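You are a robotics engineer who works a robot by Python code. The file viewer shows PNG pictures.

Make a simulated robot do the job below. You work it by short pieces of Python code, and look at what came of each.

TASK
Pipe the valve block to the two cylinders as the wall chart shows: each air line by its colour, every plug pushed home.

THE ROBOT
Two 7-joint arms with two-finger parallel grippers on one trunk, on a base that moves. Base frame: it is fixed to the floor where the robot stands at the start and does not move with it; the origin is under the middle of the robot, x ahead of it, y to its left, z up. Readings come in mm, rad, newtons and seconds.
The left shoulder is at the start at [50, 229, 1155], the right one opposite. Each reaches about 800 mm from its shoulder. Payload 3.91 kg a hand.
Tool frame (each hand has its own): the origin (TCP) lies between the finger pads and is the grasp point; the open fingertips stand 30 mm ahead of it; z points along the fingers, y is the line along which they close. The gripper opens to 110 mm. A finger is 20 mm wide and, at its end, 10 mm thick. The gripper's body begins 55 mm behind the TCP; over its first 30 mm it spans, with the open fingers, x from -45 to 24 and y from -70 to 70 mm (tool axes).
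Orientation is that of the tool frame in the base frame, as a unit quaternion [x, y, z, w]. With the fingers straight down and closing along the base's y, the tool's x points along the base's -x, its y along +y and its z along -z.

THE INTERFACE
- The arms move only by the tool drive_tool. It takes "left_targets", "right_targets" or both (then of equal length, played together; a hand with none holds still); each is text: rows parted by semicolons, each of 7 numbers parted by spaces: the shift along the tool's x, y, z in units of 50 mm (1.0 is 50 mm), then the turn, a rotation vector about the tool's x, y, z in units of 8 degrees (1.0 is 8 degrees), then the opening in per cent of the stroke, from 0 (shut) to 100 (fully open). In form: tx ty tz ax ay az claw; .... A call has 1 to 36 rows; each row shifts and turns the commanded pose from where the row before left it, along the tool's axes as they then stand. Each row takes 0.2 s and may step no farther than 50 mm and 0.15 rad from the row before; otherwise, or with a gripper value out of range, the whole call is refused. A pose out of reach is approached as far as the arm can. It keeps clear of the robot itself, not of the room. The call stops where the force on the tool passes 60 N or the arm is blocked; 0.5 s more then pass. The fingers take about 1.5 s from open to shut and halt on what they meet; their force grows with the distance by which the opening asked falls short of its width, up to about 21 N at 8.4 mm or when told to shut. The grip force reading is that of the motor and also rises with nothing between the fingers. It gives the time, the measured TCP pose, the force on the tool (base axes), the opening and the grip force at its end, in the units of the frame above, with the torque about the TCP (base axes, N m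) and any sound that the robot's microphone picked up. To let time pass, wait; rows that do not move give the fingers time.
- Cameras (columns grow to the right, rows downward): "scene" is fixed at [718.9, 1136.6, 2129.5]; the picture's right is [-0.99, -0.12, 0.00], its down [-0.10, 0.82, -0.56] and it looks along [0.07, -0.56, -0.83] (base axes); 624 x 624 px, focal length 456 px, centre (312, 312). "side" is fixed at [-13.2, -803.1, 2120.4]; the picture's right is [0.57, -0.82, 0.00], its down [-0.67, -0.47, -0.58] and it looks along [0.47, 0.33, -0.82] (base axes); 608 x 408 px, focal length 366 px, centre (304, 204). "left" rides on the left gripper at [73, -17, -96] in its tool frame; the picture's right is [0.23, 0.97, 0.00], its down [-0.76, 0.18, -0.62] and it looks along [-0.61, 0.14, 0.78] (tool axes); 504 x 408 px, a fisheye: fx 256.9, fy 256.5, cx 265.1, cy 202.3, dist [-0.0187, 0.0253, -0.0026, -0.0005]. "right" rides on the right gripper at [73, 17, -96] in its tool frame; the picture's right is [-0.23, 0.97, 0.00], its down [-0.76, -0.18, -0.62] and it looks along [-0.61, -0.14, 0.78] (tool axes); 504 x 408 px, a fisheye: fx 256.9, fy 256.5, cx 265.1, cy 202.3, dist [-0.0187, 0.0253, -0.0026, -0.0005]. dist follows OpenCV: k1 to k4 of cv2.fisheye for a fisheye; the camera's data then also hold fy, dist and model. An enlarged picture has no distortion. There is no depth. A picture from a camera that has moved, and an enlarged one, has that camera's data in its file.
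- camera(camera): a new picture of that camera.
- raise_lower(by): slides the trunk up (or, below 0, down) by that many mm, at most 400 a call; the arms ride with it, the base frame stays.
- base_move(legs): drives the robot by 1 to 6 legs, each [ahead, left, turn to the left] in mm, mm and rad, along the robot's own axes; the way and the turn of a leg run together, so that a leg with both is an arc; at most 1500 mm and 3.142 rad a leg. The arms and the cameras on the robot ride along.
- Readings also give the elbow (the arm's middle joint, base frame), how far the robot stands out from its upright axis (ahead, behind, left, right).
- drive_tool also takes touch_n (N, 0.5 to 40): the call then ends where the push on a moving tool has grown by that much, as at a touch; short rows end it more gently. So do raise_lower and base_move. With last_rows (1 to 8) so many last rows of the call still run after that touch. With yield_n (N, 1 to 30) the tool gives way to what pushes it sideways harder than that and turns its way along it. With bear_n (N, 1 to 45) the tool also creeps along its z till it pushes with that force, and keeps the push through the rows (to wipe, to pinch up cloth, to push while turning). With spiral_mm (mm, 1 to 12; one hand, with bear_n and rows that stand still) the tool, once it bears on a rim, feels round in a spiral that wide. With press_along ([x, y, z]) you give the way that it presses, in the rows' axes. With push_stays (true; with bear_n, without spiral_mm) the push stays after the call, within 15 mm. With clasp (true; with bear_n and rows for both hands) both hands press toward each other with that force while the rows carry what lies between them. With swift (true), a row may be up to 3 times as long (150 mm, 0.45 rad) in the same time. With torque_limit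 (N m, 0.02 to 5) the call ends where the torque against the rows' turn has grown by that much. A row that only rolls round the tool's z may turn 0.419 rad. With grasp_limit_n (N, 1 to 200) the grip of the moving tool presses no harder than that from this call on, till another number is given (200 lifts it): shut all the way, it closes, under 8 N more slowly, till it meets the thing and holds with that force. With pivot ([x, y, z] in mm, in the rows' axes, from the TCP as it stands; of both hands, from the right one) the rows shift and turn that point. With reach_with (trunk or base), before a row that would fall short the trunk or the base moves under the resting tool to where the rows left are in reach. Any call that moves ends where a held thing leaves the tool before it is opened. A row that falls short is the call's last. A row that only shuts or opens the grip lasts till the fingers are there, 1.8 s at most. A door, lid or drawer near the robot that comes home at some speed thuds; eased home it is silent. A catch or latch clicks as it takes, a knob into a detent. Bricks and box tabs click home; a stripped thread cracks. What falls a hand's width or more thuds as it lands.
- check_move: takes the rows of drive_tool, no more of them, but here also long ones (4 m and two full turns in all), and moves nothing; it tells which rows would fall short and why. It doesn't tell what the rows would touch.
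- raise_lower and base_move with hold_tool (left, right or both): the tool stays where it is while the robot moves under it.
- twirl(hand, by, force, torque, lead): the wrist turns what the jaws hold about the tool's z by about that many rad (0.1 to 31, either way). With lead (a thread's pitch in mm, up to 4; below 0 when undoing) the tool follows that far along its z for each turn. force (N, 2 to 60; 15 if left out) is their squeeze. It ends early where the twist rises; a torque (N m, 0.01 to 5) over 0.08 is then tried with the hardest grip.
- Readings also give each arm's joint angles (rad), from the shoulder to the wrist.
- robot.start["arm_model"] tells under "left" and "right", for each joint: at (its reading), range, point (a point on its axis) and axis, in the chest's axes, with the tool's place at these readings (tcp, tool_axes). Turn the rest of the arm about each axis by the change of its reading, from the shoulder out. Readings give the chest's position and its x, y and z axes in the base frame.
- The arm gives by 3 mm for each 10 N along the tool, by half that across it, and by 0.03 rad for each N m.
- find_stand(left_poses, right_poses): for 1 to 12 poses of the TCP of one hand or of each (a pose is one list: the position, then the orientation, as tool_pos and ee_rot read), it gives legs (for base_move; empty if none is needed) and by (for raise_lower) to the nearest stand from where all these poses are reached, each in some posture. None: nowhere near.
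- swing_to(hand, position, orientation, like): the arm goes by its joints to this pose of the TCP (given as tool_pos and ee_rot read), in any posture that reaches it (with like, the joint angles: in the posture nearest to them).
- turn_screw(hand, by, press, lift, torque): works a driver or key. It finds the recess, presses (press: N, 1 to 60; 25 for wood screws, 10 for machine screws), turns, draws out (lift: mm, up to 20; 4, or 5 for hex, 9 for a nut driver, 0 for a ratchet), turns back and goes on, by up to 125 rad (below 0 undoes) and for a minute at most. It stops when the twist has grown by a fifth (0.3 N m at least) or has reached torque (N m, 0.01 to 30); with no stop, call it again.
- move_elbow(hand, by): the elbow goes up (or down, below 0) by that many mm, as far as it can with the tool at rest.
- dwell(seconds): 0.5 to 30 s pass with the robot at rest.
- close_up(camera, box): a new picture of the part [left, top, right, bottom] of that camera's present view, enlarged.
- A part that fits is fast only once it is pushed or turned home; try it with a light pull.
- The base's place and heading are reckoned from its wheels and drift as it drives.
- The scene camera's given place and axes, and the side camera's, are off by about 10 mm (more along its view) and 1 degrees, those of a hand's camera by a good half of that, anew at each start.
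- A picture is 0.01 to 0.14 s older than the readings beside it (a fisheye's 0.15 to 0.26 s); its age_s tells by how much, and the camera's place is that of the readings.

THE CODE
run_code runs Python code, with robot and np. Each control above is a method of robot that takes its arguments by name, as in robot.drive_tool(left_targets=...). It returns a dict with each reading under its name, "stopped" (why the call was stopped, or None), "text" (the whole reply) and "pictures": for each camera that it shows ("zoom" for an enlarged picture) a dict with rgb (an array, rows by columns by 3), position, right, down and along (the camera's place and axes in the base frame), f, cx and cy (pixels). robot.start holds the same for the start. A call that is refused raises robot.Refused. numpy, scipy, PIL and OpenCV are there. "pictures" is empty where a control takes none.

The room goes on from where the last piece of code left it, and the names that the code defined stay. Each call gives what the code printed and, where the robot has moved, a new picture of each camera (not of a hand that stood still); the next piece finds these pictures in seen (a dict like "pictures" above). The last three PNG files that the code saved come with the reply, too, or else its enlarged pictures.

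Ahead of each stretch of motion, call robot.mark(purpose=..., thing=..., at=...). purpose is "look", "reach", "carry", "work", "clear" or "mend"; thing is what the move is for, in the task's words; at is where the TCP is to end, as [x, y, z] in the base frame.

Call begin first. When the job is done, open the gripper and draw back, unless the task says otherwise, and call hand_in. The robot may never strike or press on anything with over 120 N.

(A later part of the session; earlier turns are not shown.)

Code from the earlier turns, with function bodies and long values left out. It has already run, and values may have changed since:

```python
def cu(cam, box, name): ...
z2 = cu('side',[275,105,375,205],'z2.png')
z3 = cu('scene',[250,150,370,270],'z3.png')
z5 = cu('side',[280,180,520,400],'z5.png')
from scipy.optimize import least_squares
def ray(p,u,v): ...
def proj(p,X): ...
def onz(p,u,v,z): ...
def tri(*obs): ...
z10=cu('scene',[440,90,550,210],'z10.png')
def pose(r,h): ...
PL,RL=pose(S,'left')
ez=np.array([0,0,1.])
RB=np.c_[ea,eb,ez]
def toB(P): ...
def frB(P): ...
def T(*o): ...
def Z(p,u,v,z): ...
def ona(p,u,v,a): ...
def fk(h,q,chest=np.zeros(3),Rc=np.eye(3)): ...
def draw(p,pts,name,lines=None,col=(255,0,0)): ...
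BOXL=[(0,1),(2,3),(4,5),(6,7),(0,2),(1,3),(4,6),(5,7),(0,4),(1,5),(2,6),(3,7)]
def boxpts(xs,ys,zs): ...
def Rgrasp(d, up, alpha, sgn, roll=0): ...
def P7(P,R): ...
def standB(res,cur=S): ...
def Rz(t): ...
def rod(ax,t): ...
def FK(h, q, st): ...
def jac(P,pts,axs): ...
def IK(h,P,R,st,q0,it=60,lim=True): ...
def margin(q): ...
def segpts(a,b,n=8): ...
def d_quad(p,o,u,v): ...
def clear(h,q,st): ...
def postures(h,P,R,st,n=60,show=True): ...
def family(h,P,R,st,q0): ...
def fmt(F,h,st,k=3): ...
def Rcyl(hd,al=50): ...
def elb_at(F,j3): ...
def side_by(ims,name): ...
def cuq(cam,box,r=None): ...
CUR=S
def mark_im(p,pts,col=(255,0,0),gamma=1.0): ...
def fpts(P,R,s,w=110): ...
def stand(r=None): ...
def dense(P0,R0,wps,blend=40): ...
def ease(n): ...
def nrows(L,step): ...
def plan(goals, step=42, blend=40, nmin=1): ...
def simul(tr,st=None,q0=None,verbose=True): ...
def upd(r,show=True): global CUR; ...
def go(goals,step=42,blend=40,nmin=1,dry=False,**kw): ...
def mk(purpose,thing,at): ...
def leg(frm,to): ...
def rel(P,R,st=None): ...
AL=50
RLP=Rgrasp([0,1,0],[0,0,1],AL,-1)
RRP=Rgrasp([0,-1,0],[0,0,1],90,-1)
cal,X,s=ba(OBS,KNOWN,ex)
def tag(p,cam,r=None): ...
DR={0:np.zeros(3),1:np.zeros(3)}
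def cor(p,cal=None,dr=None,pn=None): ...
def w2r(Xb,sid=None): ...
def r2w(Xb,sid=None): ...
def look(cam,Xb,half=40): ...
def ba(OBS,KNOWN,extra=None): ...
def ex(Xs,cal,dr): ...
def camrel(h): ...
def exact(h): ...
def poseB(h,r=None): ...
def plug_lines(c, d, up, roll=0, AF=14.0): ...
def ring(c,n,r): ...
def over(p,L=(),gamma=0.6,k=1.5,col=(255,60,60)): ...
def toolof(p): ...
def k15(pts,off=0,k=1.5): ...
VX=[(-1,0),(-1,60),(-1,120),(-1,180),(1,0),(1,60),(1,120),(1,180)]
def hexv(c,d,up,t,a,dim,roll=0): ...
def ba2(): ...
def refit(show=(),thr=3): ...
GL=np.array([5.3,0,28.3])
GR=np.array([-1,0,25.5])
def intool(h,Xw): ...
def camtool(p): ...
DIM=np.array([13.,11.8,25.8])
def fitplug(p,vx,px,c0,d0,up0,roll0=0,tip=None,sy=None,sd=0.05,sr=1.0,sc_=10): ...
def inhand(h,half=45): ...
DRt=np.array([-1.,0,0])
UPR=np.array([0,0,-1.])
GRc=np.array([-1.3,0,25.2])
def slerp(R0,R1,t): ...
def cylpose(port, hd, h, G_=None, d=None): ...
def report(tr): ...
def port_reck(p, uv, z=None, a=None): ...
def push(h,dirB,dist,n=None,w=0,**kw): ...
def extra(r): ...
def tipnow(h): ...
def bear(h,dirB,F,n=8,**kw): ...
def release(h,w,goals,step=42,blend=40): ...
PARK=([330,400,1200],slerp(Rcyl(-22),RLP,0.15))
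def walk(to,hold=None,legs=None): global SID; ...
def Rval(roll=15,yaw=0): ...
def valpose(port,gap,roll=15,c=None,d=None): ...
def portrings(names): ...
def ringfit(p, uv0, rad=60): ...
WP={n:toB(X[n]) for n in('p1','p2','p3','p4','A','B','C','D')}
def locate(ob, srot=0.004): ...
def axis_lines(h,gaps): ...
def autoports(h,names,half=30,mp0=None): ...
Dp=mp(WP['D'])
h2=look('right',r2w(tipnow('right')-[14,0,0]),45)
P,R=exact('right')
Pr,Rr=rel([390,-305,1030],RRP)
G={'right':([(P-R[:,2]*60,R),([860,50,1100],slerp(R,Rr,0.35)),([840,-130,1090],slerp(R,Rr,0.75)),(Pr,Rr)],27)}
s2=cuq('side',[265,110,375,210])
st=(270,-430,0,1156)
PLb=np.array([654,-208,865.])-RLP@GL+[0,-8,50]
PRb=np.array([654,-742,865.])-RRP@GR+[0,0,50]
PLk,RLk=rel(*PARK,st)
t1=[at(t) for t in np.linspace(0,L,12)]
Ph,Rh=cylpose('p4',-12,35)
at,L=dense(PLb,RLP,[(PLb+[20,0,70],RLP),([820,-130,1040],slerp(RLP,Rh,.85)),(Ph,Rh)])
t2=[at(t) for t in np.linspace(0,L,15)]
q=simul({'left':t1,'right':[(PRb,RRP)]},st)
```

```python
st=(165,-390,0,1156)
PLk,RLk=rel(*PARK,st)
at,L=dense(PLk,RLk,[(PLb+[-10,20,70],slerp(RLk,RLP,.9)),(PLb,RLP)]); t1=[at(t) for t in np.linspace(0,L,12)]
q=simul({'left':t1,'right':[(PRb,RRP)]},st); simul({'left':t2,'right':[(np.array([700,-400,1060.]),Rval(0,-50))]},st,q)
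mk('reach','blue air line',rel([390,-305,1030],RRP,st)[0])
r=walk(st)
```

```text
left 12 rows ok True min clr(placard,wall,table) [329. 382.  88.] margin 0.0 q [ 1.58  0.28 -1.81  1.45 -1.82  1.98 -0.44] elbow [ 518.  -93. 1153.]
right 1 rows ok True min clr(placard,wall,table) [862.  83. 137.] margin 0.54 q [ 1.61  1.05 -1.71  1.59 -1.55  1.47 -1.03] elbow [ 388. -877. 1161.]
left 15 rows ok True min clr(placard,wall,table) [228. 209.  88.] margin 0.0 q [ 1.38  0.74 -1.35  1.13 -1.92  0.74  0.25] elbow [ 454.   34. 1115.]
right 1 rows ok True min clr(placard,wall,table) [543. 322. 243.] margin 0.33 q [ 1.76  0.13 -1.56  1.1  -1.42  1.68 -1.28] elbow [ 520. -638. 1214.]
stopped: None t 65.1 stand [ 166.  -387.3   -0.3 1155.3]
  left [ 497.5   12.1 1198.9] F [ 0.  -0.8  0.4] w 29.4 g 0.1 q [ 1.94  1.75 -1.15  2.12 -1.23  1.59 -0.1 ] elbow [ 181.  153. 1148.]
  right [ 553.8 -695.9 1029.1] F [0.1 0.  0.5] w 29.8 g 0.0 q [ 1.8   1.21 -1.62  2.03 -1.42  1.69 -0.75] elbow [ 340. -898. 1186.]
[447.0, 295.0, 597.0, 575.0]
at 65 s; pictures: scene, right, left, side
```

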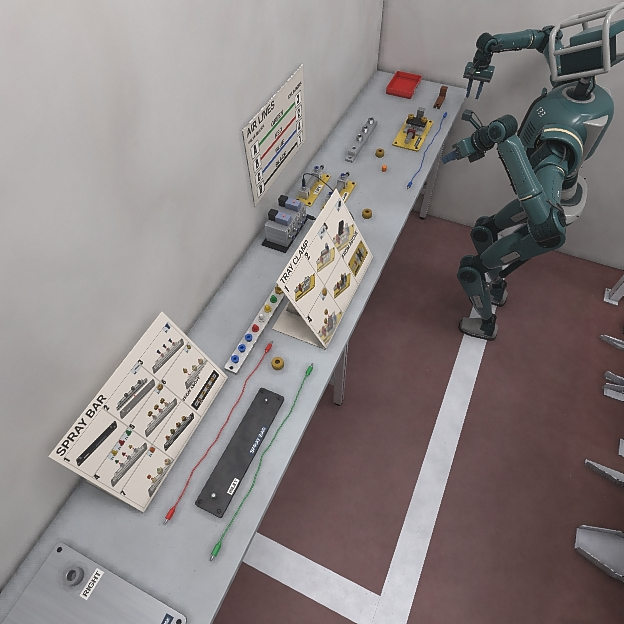

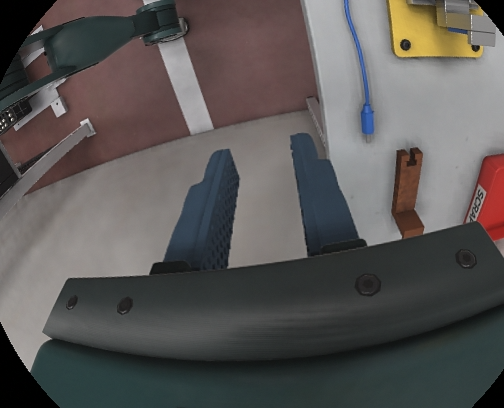

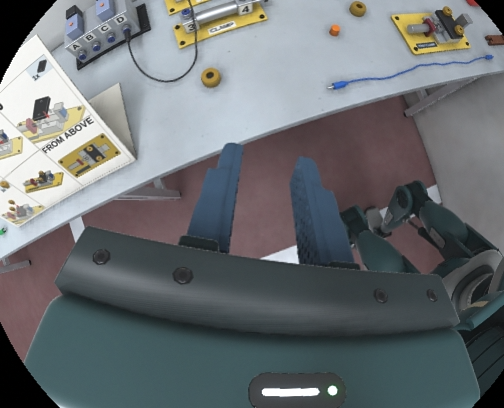

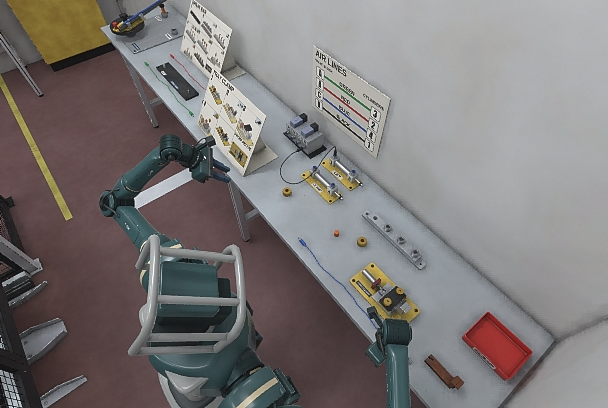

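```python
n1=look('left',toB(X['blue1'])+[20,-20,0],42); n2=look('right',toB(X['blue2'])+[0,20,0],42); n3=look('left',toB(X['p3'])+[-60,20,-30],60)
side_by([mark_im(c,list(X.values())) for c in(n1,n2,n3)],'a.png')
```

```text
at 65 s; pictures: a.png
```

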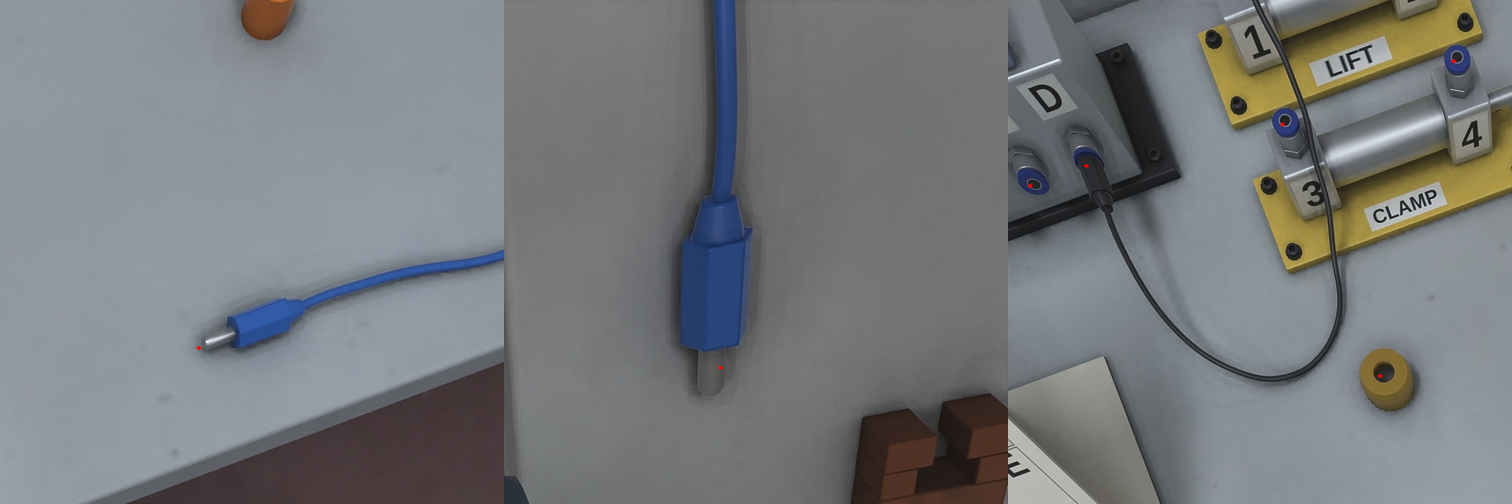

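```python
ZP=865.0
tL=port_reck(n1,(203,346),z=ZP); tR=port_reck(n2,(710-504,391),z=ZP); print(tL,tR)
cL=tL+[0,-26,0]; cR=tR+[0,26,0]
PLb=cL-RLP@GL+[0,-6,45]; PRb=cR-RRP@GR+[0,0,45]
P,R=exact('left')
G={'left':([(PLb+[-15,25,75],slerp(R,RLP,.85)),(PLb,RLP)],27),'right':([(PRb+[-15,5,50],RRP),(PRb,RRP)],27)}
rows,tr=plan(G,step=40); print(robot.check_move(**rows)['text'])
```

```text
[ 656.761 -181.78   865.   ] [ 654.265 -771.579  865.   ]
every row is in reach
at 65 s; pictures: scene, side
```

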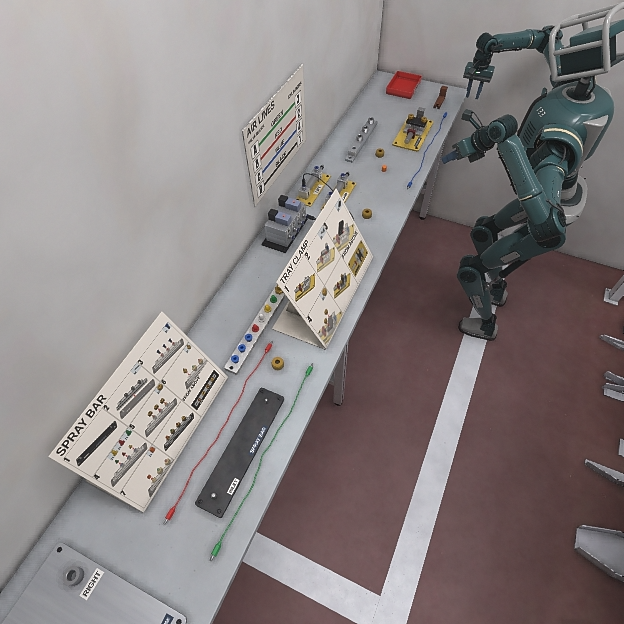

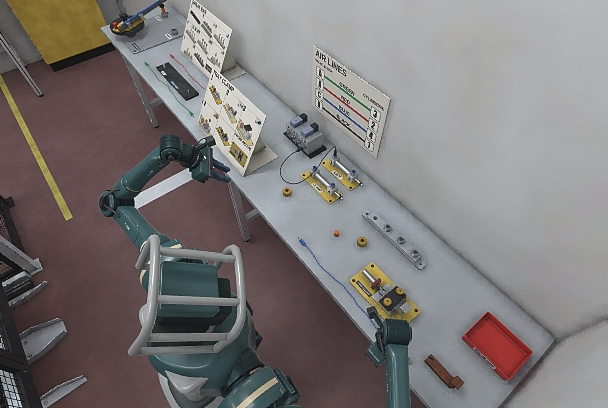

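```python
mk('reach','blue air line plugs',PLb)
r=go(G,step=40)
def pl_over(h,c,d,half=42):
    p=look(h,r2w(c),half); return p,over(p,[[r2w(v) for v in l] for l in plug_lines(c,d,ez,AF=13)])
def plug_lines(c,d,up,roll=0,AF=13.0):
    d=np.array(d,float)/np.linalg.norm(d); up=np.array(up,float); up=up-d*(up@d); up/=np.linalg.norm(up); s=np.cross(up,d); L=[]
    Rr=AF/2/np.cos(np.pi/6); hexp=lambda t:[c+d*t+Rr*(s*np.cos(a)+up*np.sin(a)) for a in np.radians(np.arange(7)*60+roll)]
    h1,h2=hexp(11.8),hexp(-11.8); return [h1[:4],h2[:4]]+[[h1[i],h2[i]] for i in range(4)]
e1,i1=pl_over('left',cL,[0,1,0]); e2,i2=pl_over('right',cR,[0,-1,0])
side_by([i1,i2],'a.png')
```

```text
left 15 rows ok True min clr(placard,wall,table) [325. 380.  83.] margin 0.01 q [ 1.56  0.29 -1.79  1.44 -1.84  1.99 -0.44] elbow [ 520.  -90. 1147.]
right 15 rows ok True min clr(placard,wall,table) [840.  60. 131.] margin 0.33 q [ 1.61  1.05 -1.72  1.58 -1.55  1.46 -1.05] elbow [ 386. -876. 1159.]
stopped: None t 68.6 stand [ 166.4 -386.6   -0.3 1157.2]
  left [ 656.1 -227.7  935.3] F [-0.7 -0.9  0.1] w 29.4 g 0.1 q [ 1.75  0.21 -2.08  1.44 -1.6   1.78 -0.41] elbow [ 521. -115. 1200.]
  right [ 655.9 -743.9  936.2] F [-0.2 -0.7  0.1] w 29.8 g 0.0 q [ 1.59  1.04 -1.69  1.57 -1.56  1.47 -1.05] elbow [ 387. -877. 1157.]
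  err left [-0.7  0.2  0.2] [-0.03  0.21 -0.01]
  err right [1.6 0.7 0.7] [0.22 0.32 0.02]
at 69 s; pictures: scene, right, left, side, a.png
```

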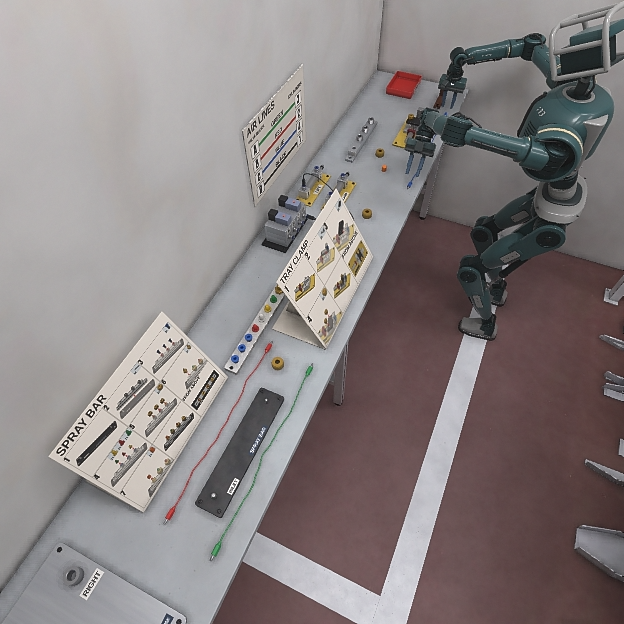

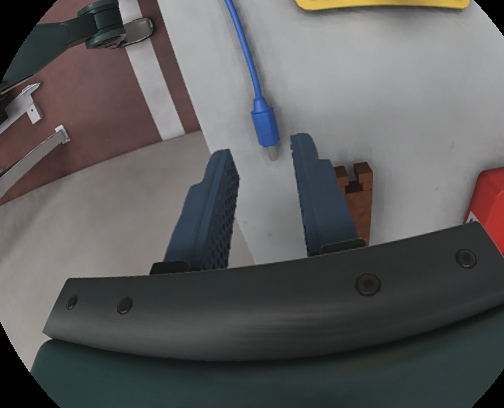

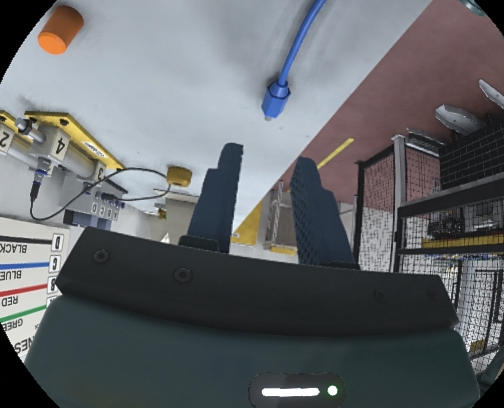

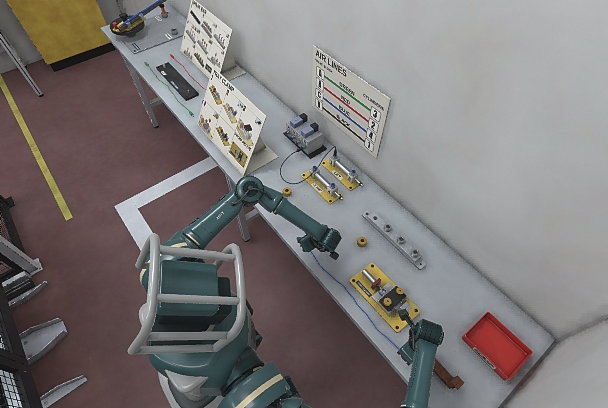

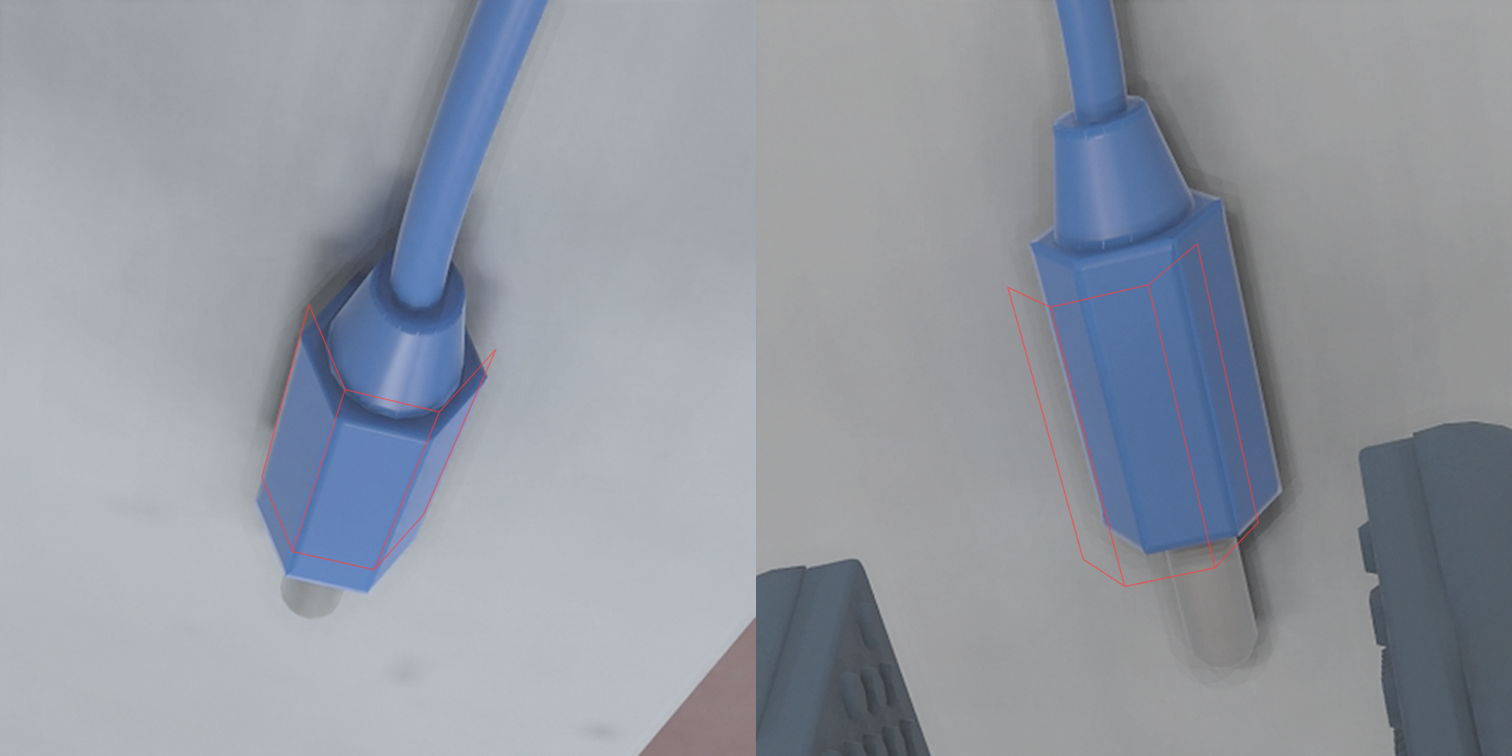

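```python
def fit_table(p,px,c0,yaw0,vx=VX):
    q=cor(p,None,{k:np.zeros(3) for k in DR})
    def f(x):
        d=np.array([np.cos(x[3]),np.sin(x[3]),0])
        return np.concatenate([(proj(q,frB(hexv(x[:3],d,ez,t,a,DIM)))-uv)/1.5 for (t,a),uv in zip(vx,px)]+[[(x[2]-ZP)/0.8]])
    s=least_squares(f,np.r_[c0,yaw0]); print('plug',s.x[:3].round(1),'yaw',np.degrees(s.x[3]).round(1),'rms',np.sqrt(np.mean(s.fun**2)).round(2)); return s.x[:3],s.x[3]
cL,yL=fit_table(e1,k15([(487,377),(428,443),(336,419),(301,335),(421,537),(369,593),(287,575),(257,500)]),cL,np.pi/2)
cR,yR=fit_table(e2,k15([(1219,198),(1173,241),(1078,262),(1031,243),(1281,490),(1236,537),(1147,554),(1106,523)],756),cR,-np.pi/2)
def grasp_poses(cL,yL,cR,yR):
    RL_=Rgrasp([np.cos(yL),np.sin(yL),0],ez,AL,-1); RR_=Rgrasp([np.cos(yR),np.sin(yR),0],ez,90,-1)
    return (cL-RL_@np.array([4.9,0,27.8]),RL_),(cR-RR_@np.array([-1,0,24.8]),RR_)
gL,gR=grasp_poses(cL,yL,cR,yR); print(gL[0],gR[0])
mk('reach','blue air line plugs',gL[0])
r=go({'left':([gL],23),'right':([gR],23)},step=8,touch_n=3.5)
g1=inhand('left');g2=inhand('right'); side_by([over(g1),over(g2)],'a.png')
```

```text
plug [ 656.6 -205.1  865.8] yaw 90.5 rms 0.64
plug [ 656.9 -742.7  865.7] yaw -90.3 rms 1.05
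[ 656.766 -219.222  890.207] [ 656.873 -741.67   890.498]
left 8 rows ok True min clr(placard,wall,table) [372. 378.  38.] margin 0.23 q [ 1.67  0.21 -2.12  1.4  -1.65  1.71 -0.39] elbow [ 524. -112. 1177.]
right 8 rows ok True min clr(placard,wall,table) [861.  86.  87.] margin 0.55 q [ 1.51  1.02 -1.72  1.54 -1.6   1.36 -1.04] elbow [ 392. -870. 1143.]
stopped: None t 71.0 stand [ 166.4 -386.6   -0.3 1157.2]
  left [ 657.9 -217.4  890.4] F [ 0.6 -0.1  0.5] w 25.6 g 0.1 q [ 1.66  0.21 -2.12  1.4  -1.65  1.71 -0.4 ] elbow [ 525. -112. 1176.]
  right [ 656.7 -741.9  889.4] F [-0.7 -0.1  0.4] w 25.7 g 0.0 q [ 1.5   1.02 -1.72  1.54 -1.61  1.36 -1.04] elbow [ 390. -869. 1142.]
  err left [1.1 1.9 0.2] [ 0.01  0.07 -0.09]
  err right [-0.1 -0.3 -1.1] [-0.29 -0.3  -0.02]
at 71 s; pictures: scene, right, left, side, a.png
```

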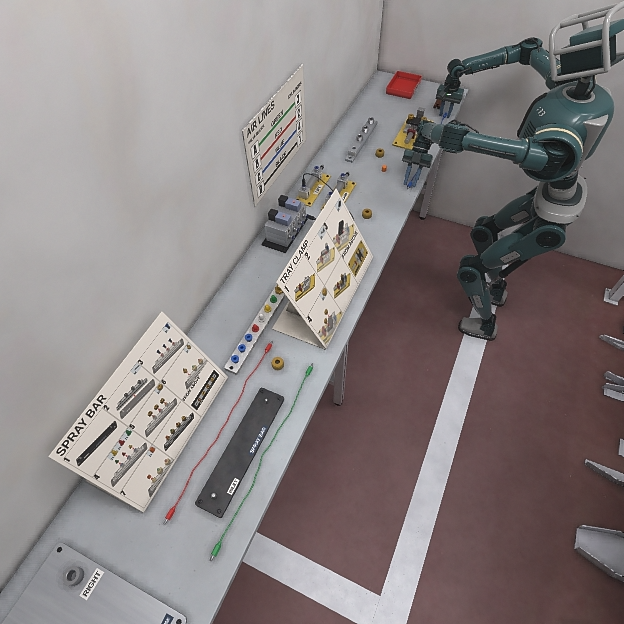

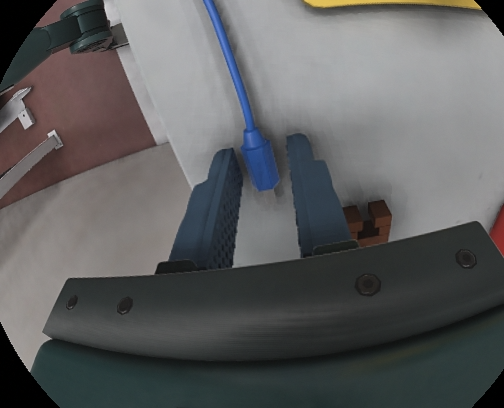

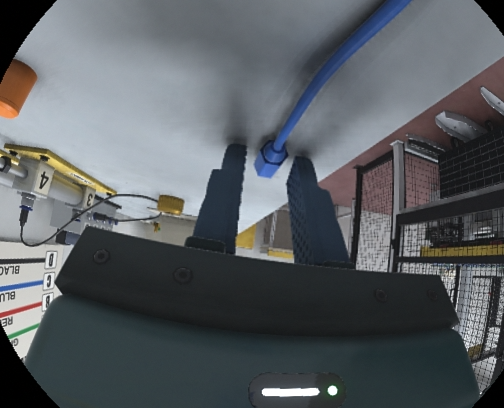

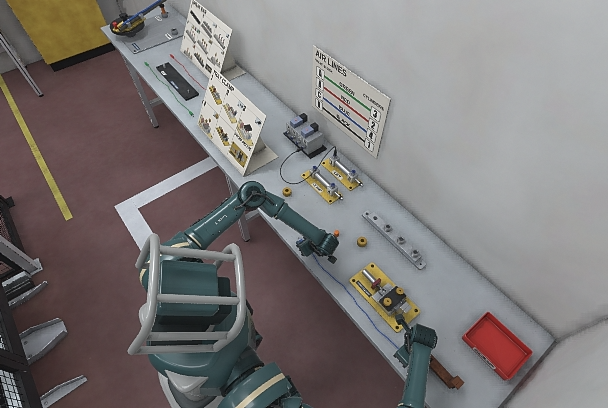

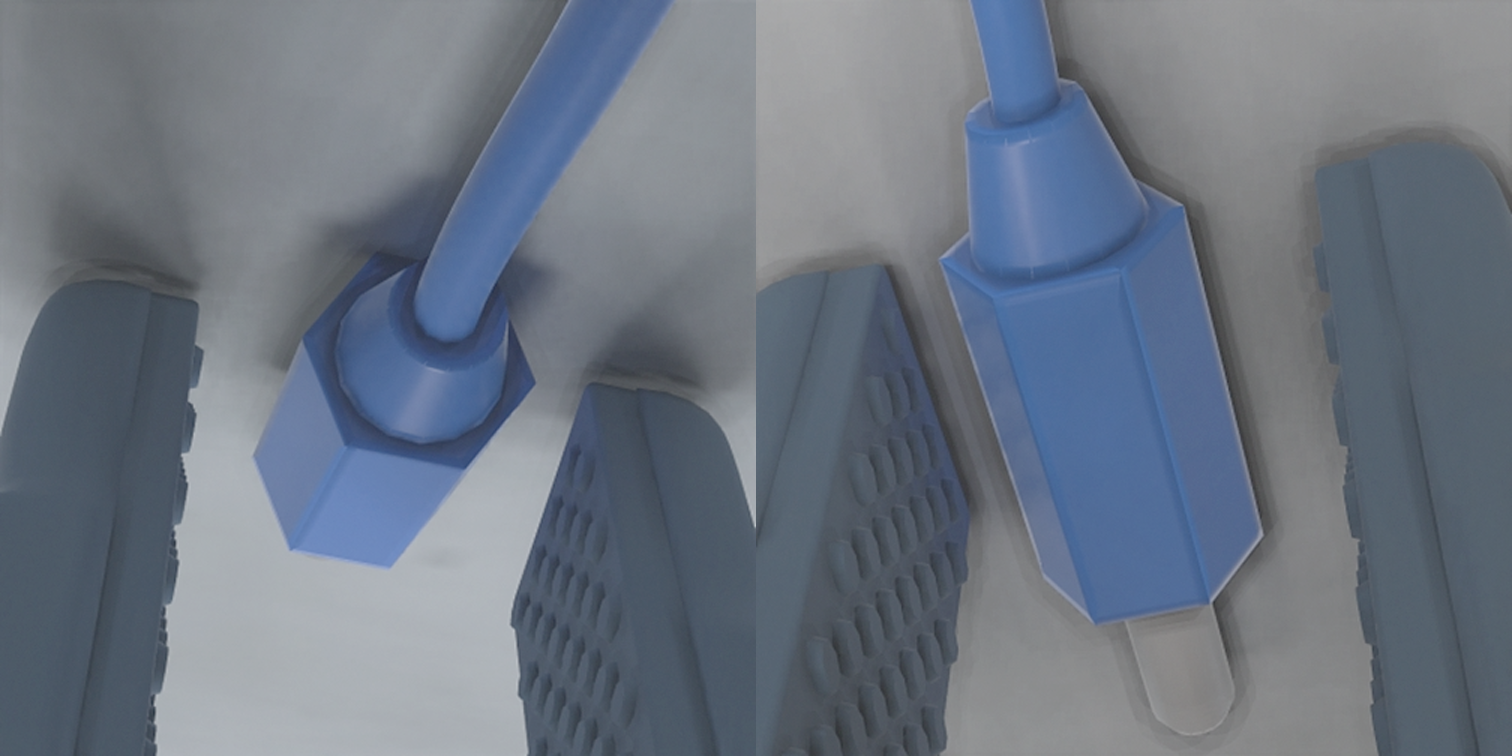

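```python
r=upd(robot.drive_tool(left_targets='0 0 0 0 0 0 0',right_targets='0 0 0 0 0 0 0'))
assert 12<CUR['left_width']<15 and 12<CUR['right_width']<15
PL0,RL0=exact('left'); PR0,RR0=exact('right')
Ph,Rh=cylpose('p4',-12,30)
G={'left':([(PL0+[0,-10,50],RL0),([690,-215,1030],slerp(RL0,Rh,0.25)),([835,-115,1045],slerp(RL0,Rh,0.9)),(Ph,Rh)],0),
   'right':([(PR0+[0,10,50],RR0),([655,-660,1050],RR0),([700,-400,1070],Rval(0,-55))],0)}
rows,tr=plan(G,step=32); simul(tr); report(tr); ck=robot.check_move(**rows)['text']; print(ck)
if 'every row' in ck:
    mk('carry','blue air line to cylinder port 4',Ph)
    r=go(G,step=32)
    h1=inhand('left',50);h2=inhand('right')
    L=portrings(['p4'])
    side_by([over(h1,L),over(h2)],'a.png')
    s1=look('scene',WP['p4']+[0,0,30],30); s2=look('side',WP['p4']+[0,0,30],24)
    side_by([over(s1,L,k=1.2),over(s2,L,k=1.5)],'b.png')
```

```text
stopped: None t 71.8 stand [ 166.4 -386.6   -0.3 1157.2]
  left [ 657.8 -217.4  890.4] F [ 0.1 -0.2  1.2] w 13.8 g 21.3 q [ 1.66  0.21 -2.12  1.4  -1.65  1.71 -0.39] elbow [ 525. -112. 1176.]
  right [ 656.7 -741.9  889.4] F [-0.1 -0.  -0.1] w 13.7 g 20.7 q [ 1.5   1.02 -1.72  1.54 -1.61  1.36 -1.04] elbow [ 390. -869. 1142.]
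left 24 rows ok True min clr(placard,wall,table) [228. 209.  51.] margin 0.24 q [ 1.57  0.76 -1.73  1.15 -1.77  0.58  0.34] elbow [ 458.   39. 1154.]
right 24 rows ok True min clr(placard,wall,table) [540.  88.  93.] margin 0.31 q [ 1.77  0.12 -1.55  1.1  -1.41  1.7  -1.2 ] elbow [ 519. -636. 1219.]
plug distance [536, 529, 520, 513, 505, 495, 486, 479, 473, 467, 459, 449, 438, 427, 417, 407, 398, 389, 381, 374, 370, 370, 374, 376]
every row is in reach
left 24 rows ok True min clr(placard,wall,table) [228. 209.  51.] margin 0.24 q [ 1.57  0.76 -1.73  1.15 -1.77  0.58  0.34] elbow [ 458.   39. 1154.]
right 24 rows ok True min clr(placard,wall,table) [540.  88.  93.] margin 0.31 q [ 1.77  0.12 -1.55  1.1  -1.41  1.7  -1.2 ] elbow [ 519. -636. 1219.]
stopped: stopped in row 7 (left hand): the held thing left the tool; the commanded pose is now the measured one t 73.6 stand [ 167.3 -387.1   -0.3 1155.3]
  left [ 677.7 -220.9  997.4] F [ 0.3  0.1 -0.5] w 0.1 g 17.0 q [ 1.87  0.35 -1.98  1.48 -1.54  1.72 -0.3 ] elbow [ 506.  -72. 1236.]
  right [ 656.  -708.6  977.7] F [ 0.1 -0.5  0.5] w 13.7 g 21.2 q [ 1.68  0.99 -1.68  1.62 -1.52  1.55 -0.95] elbow [ 401. -866. 1174.]
  err left [-205.3 -133.2    6.4] [ 62.9   51.18 -50.93]
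  err right [ -44.3 -308.4  -92.2] [ -0.27  -0.35 -35.36]
at 74 s; pictures: scene, right, left, side, a.png, b.png
```

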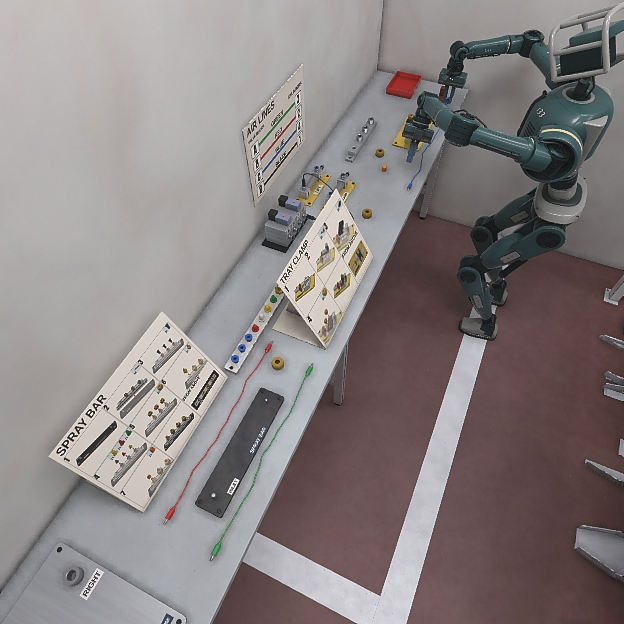

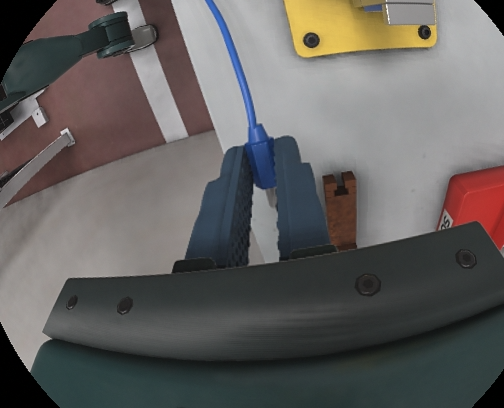

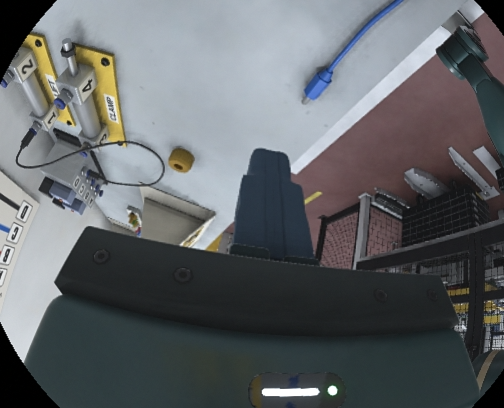

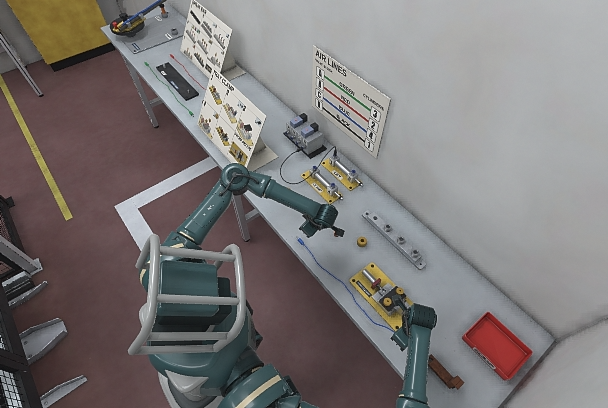

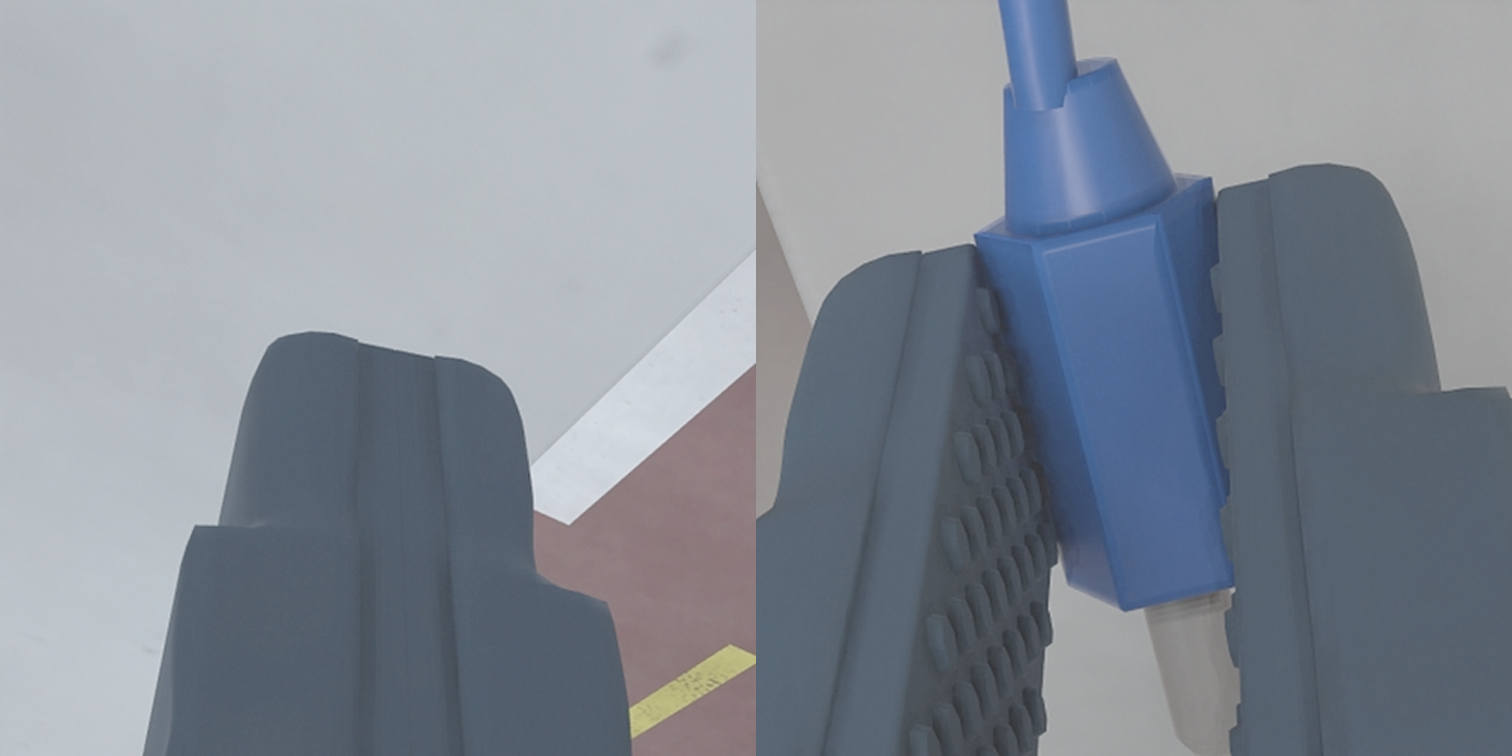

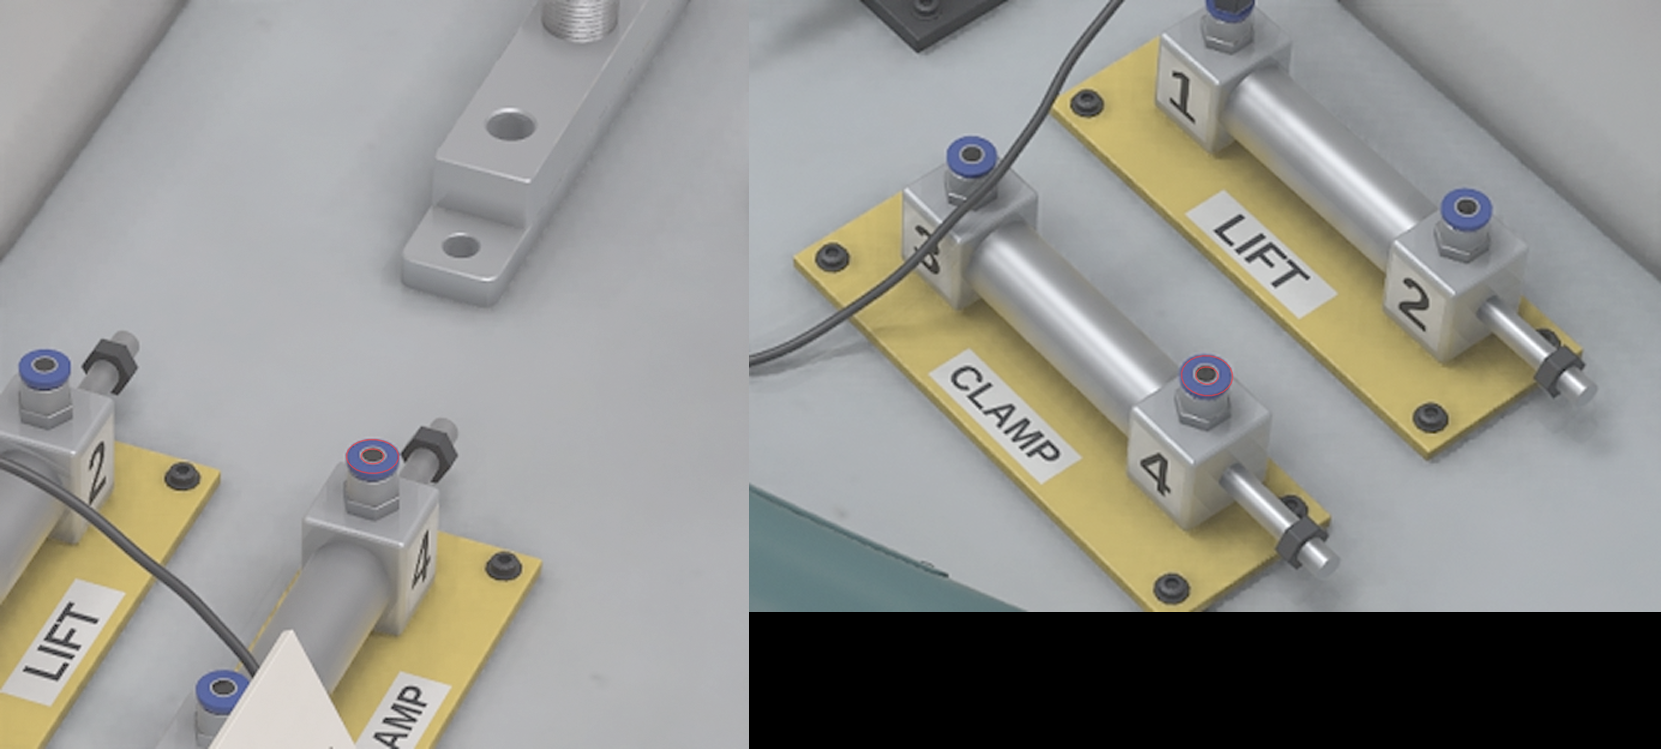

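```python
print(CUR['text'])
a1=cuq('side',[285,225,425,365]); a2=cuq('scene',[385,100,475,200]); a3=cuq('left',[270,0,420,120]); a4=cuq('right',[170,0,330,140])
side_by([over(a1,gamma=.8)],'a.png'); side_by([over(a2,gamma=.8)],'b.png'); side_by([over(a3,k=1.3),over(a4,k=1.3)],'c.png')
```

```text
clock: 73.6
left_tool_pos: [581.8, -412.1, 995.8]
left_ee_rot: [-0.656, 0.712, 0.107, 0.225]
left_contact_force: [0.3, 0.0, -0.5]
left_ft_torque: [0.02, -0.01, -0.02]
left_width: 0.1
left_grasp_force: 17.0
left_joint angles: [1.871, 0.346, -1.983, 1.478, -1.536, 1.721, -0.3]
left_elbow: [462.6, -217.7, 1235.8]
right_tool_pos: [420.5, -870.4, 978.4]
right_ee_rot: [0.807, 0.591, -0.001, 0.002]
right_contact_force: [-0.1, -0.5, 0.5]
right_ft_torque: [-0.03, 0.03, 0.01]
right_width: 13.7
right_grasp_force: 21.2
right_joint angles: [1.677, 0.988, -1.677, 1.616, -1.518, 1.552, -0.946]
right_elbow: [128.5, -946.0, 1173.8]
left joints allow a turn about the tool's z of: [2.618, -3.316]
right joints allow a turn about the tool's z of: [3.84, -1.92]
trunk travel left (down, up): [-375.0, 128.0]
robot x, y, heading: [44.0, -418.1, -0.309]
stands out: [568.0, 295.0, 386.0, 542.0]
chest position: [46.1, -419.2, 1155.3]
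chest axes: [[0.954, -0.2998, -0.0005], [0.2998, 0.954, 0.0008], [0.0003, -0.0009, 1.0]]
stopped in row 7 (left hand): the held thing left the tool; the commanded pose is now the measured one
at 74 s; pictures: a.png, b.png, c.png
```

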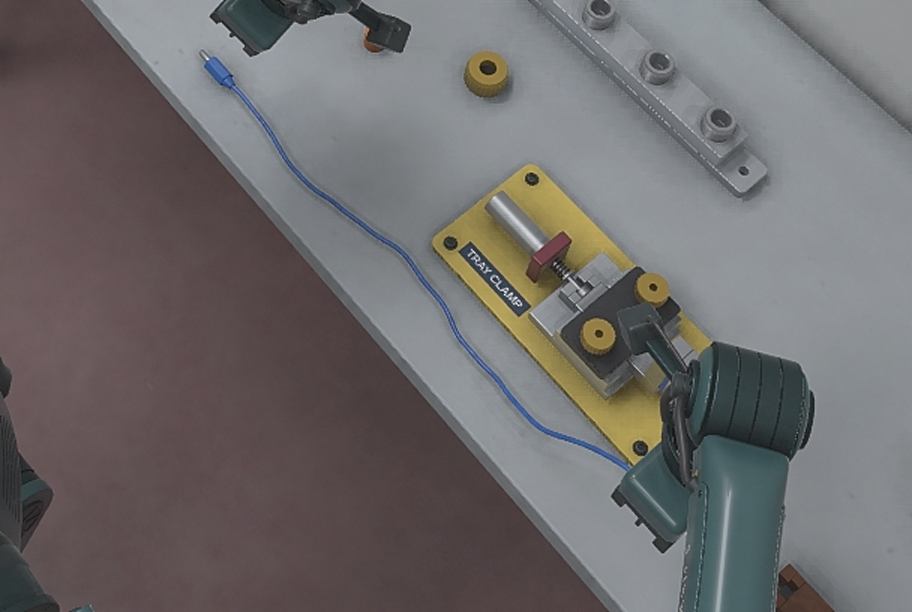

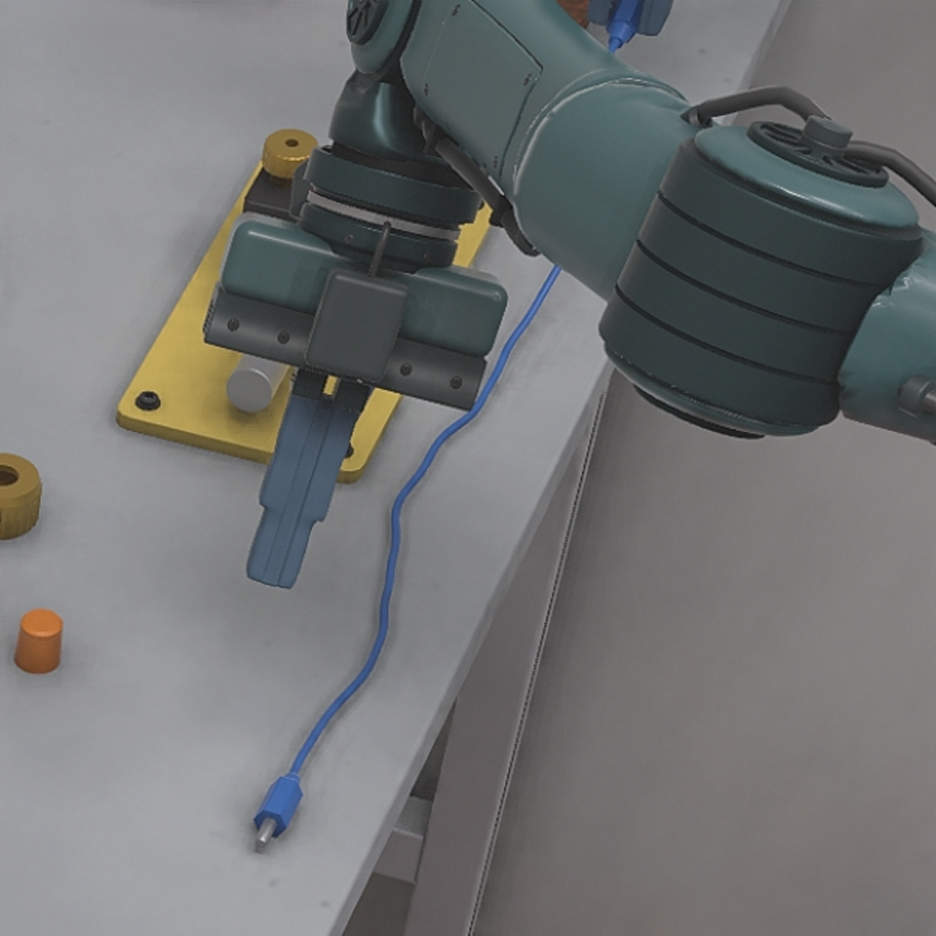

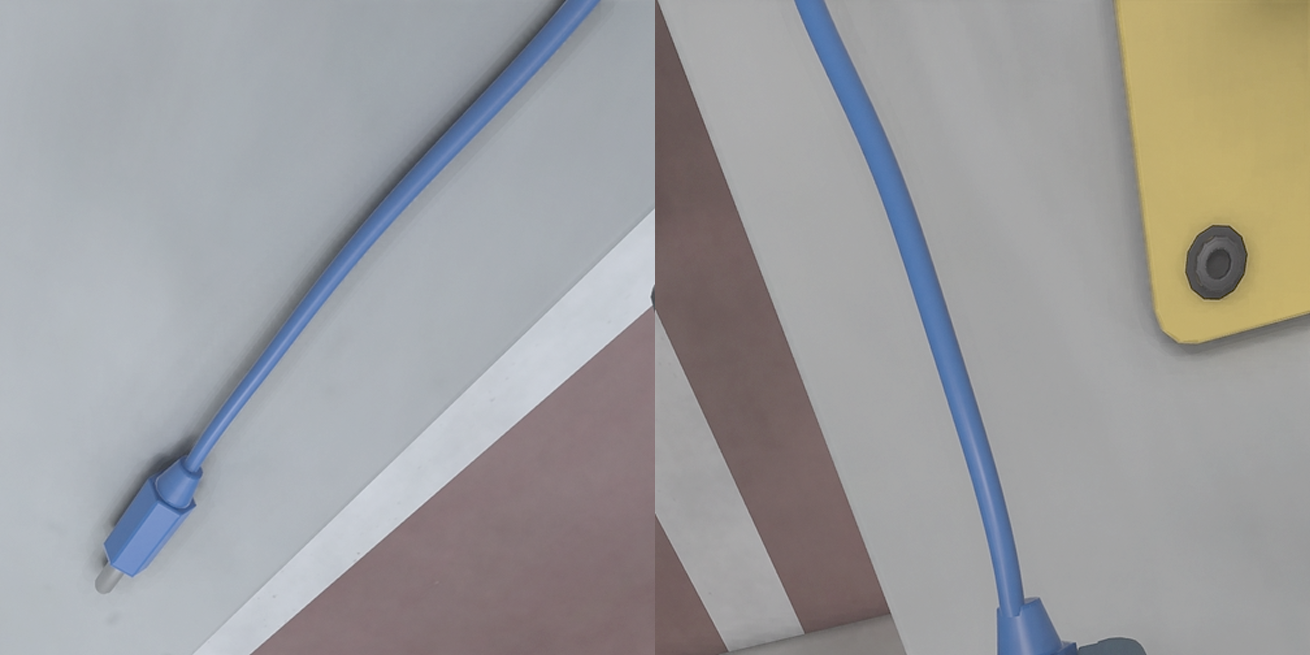

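```python
def trace_blue(p,z=861):
    im=p['rgb'].astype(float); m=((im[...,2]-im[...,0])/(im.sum(2)+30)>0.17)
    vs,us=np.nonzero(m); q=cor(p); P=np.array([toB(onz(q,u,v,z)) for u,v in zip(us[::2],vs[::2])])
    P=P[(P[:,0]>600)&(P[:,0]<700)]
    return {b:round(float(np.median(P[np.abs(P[:,1]-b)<5,0])),0) for b in range(-200,-700,-25) if (np.abs(P[:,1]-b)<5).sum()>2}
print(trace_blue(z5)); print(trace_blue(a1))
h2=inhand('right')
cR_,dR_,uR_=fitplug(h2,[(-1,0),(-1,60),(-1,120),(-1,180),(1,60),(1,120),(1,180)],k15([(1213,178),(1160,217),(1035,243),(974,235),(1235,586),(1124,611),(1066,582)],756),GRc,DRt,UPR,sy=0.3,sc_=4,sd=0.5)
print(port_reck(a3,k15([(103,588)],0,1.3)[0],z=865.5),port_reck(a3,k15([(190,464)],0,1.3)[0],z=865.5))
```

```text
{-200: 656.0, -225: 657.0, -275: 654.0, -350: 646.0, -375: 650.0, -400: 653.0, -425: 659.0, -450: 659.0, -475: 659.0, -500: 656.0, -525: 652.0, -550: 653.0, -575: 653.0, -600: 649.0, -625: 647.0, -650: 650.0, -675: 654.0}
{-200: 653.0, -225: 653.0, -250: 652.0, -275: 651.0, -300: 645.0, -325: 645.0, -350: 649.0, -375: 654.0, -400: 660.0, -425: 666.0, -450: 665.0, -475: 663.0, -500: 657.0, -525: 653.0, -550: 654.0, -575: 653.0, -600: 654.0, -625: 667.0, -650: 680.0}
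plug in tool [-1.29  0.43 26.2 ] dir [-0.976 -0.005 -0.22 ] alpha 102.7 roll -5.4 rms 0.7
[ 652.496 -169.658  865.5  ] [ 653.677 -216.179  865.5  ]
at 74 s; pictures: 397_zoom.png
```

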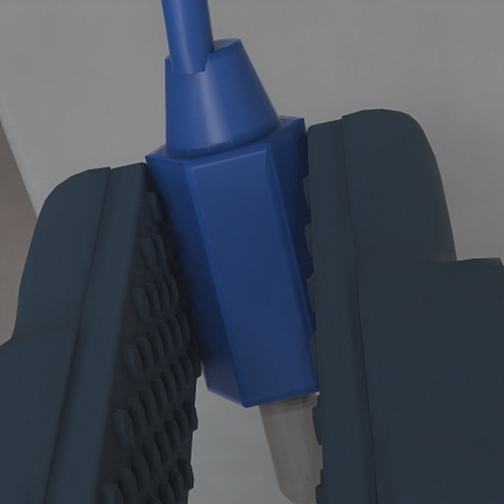

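```python
def boxl(P,R,xs,ys,zs):
    pts=[P+R@v for v in boxpts(xs,ys,zs)]; return [[pts[i],pts[j]] for i,j in BOXL]
P,R=exact('left'); P=r2w(P)
b1=look('scene',P+R@[-30,0,-70],22)
i1=over(b1,boxl(P,R,(-23,23),(-50,50),(-55,-105))+boxl(P,R,(-23,-45),(-16,16),(-62,-108)),k=1.2)
i2=over(z10,boxl(toB(PL),RB.T@RL,(-23,23),(-50,50),(-55,-105))+boxl(toB(PL),RB.T@RL,(-23,-45),(-16,16),(-62,-108)),k=2.4)[600:1349,500:1249]
side_by([i1,i2],'a.png')
I=np.eye(3)
L=boxl(np.zeros(3),I,(965,1003),(166,194),(947,975))+boxl(np.zeros(3),I,(965,1003),(246,274),(947,975))+boxl(np.zeros(3),I,(959,1040),(140,300),(866,947))
side_by([over(z3,L,k=1.5)[250:900,50:600],over(z2,L,k=2)[0:500,200:700]],'b.png')
```

```text
at 74 s; pictures: a.png, b.png
```

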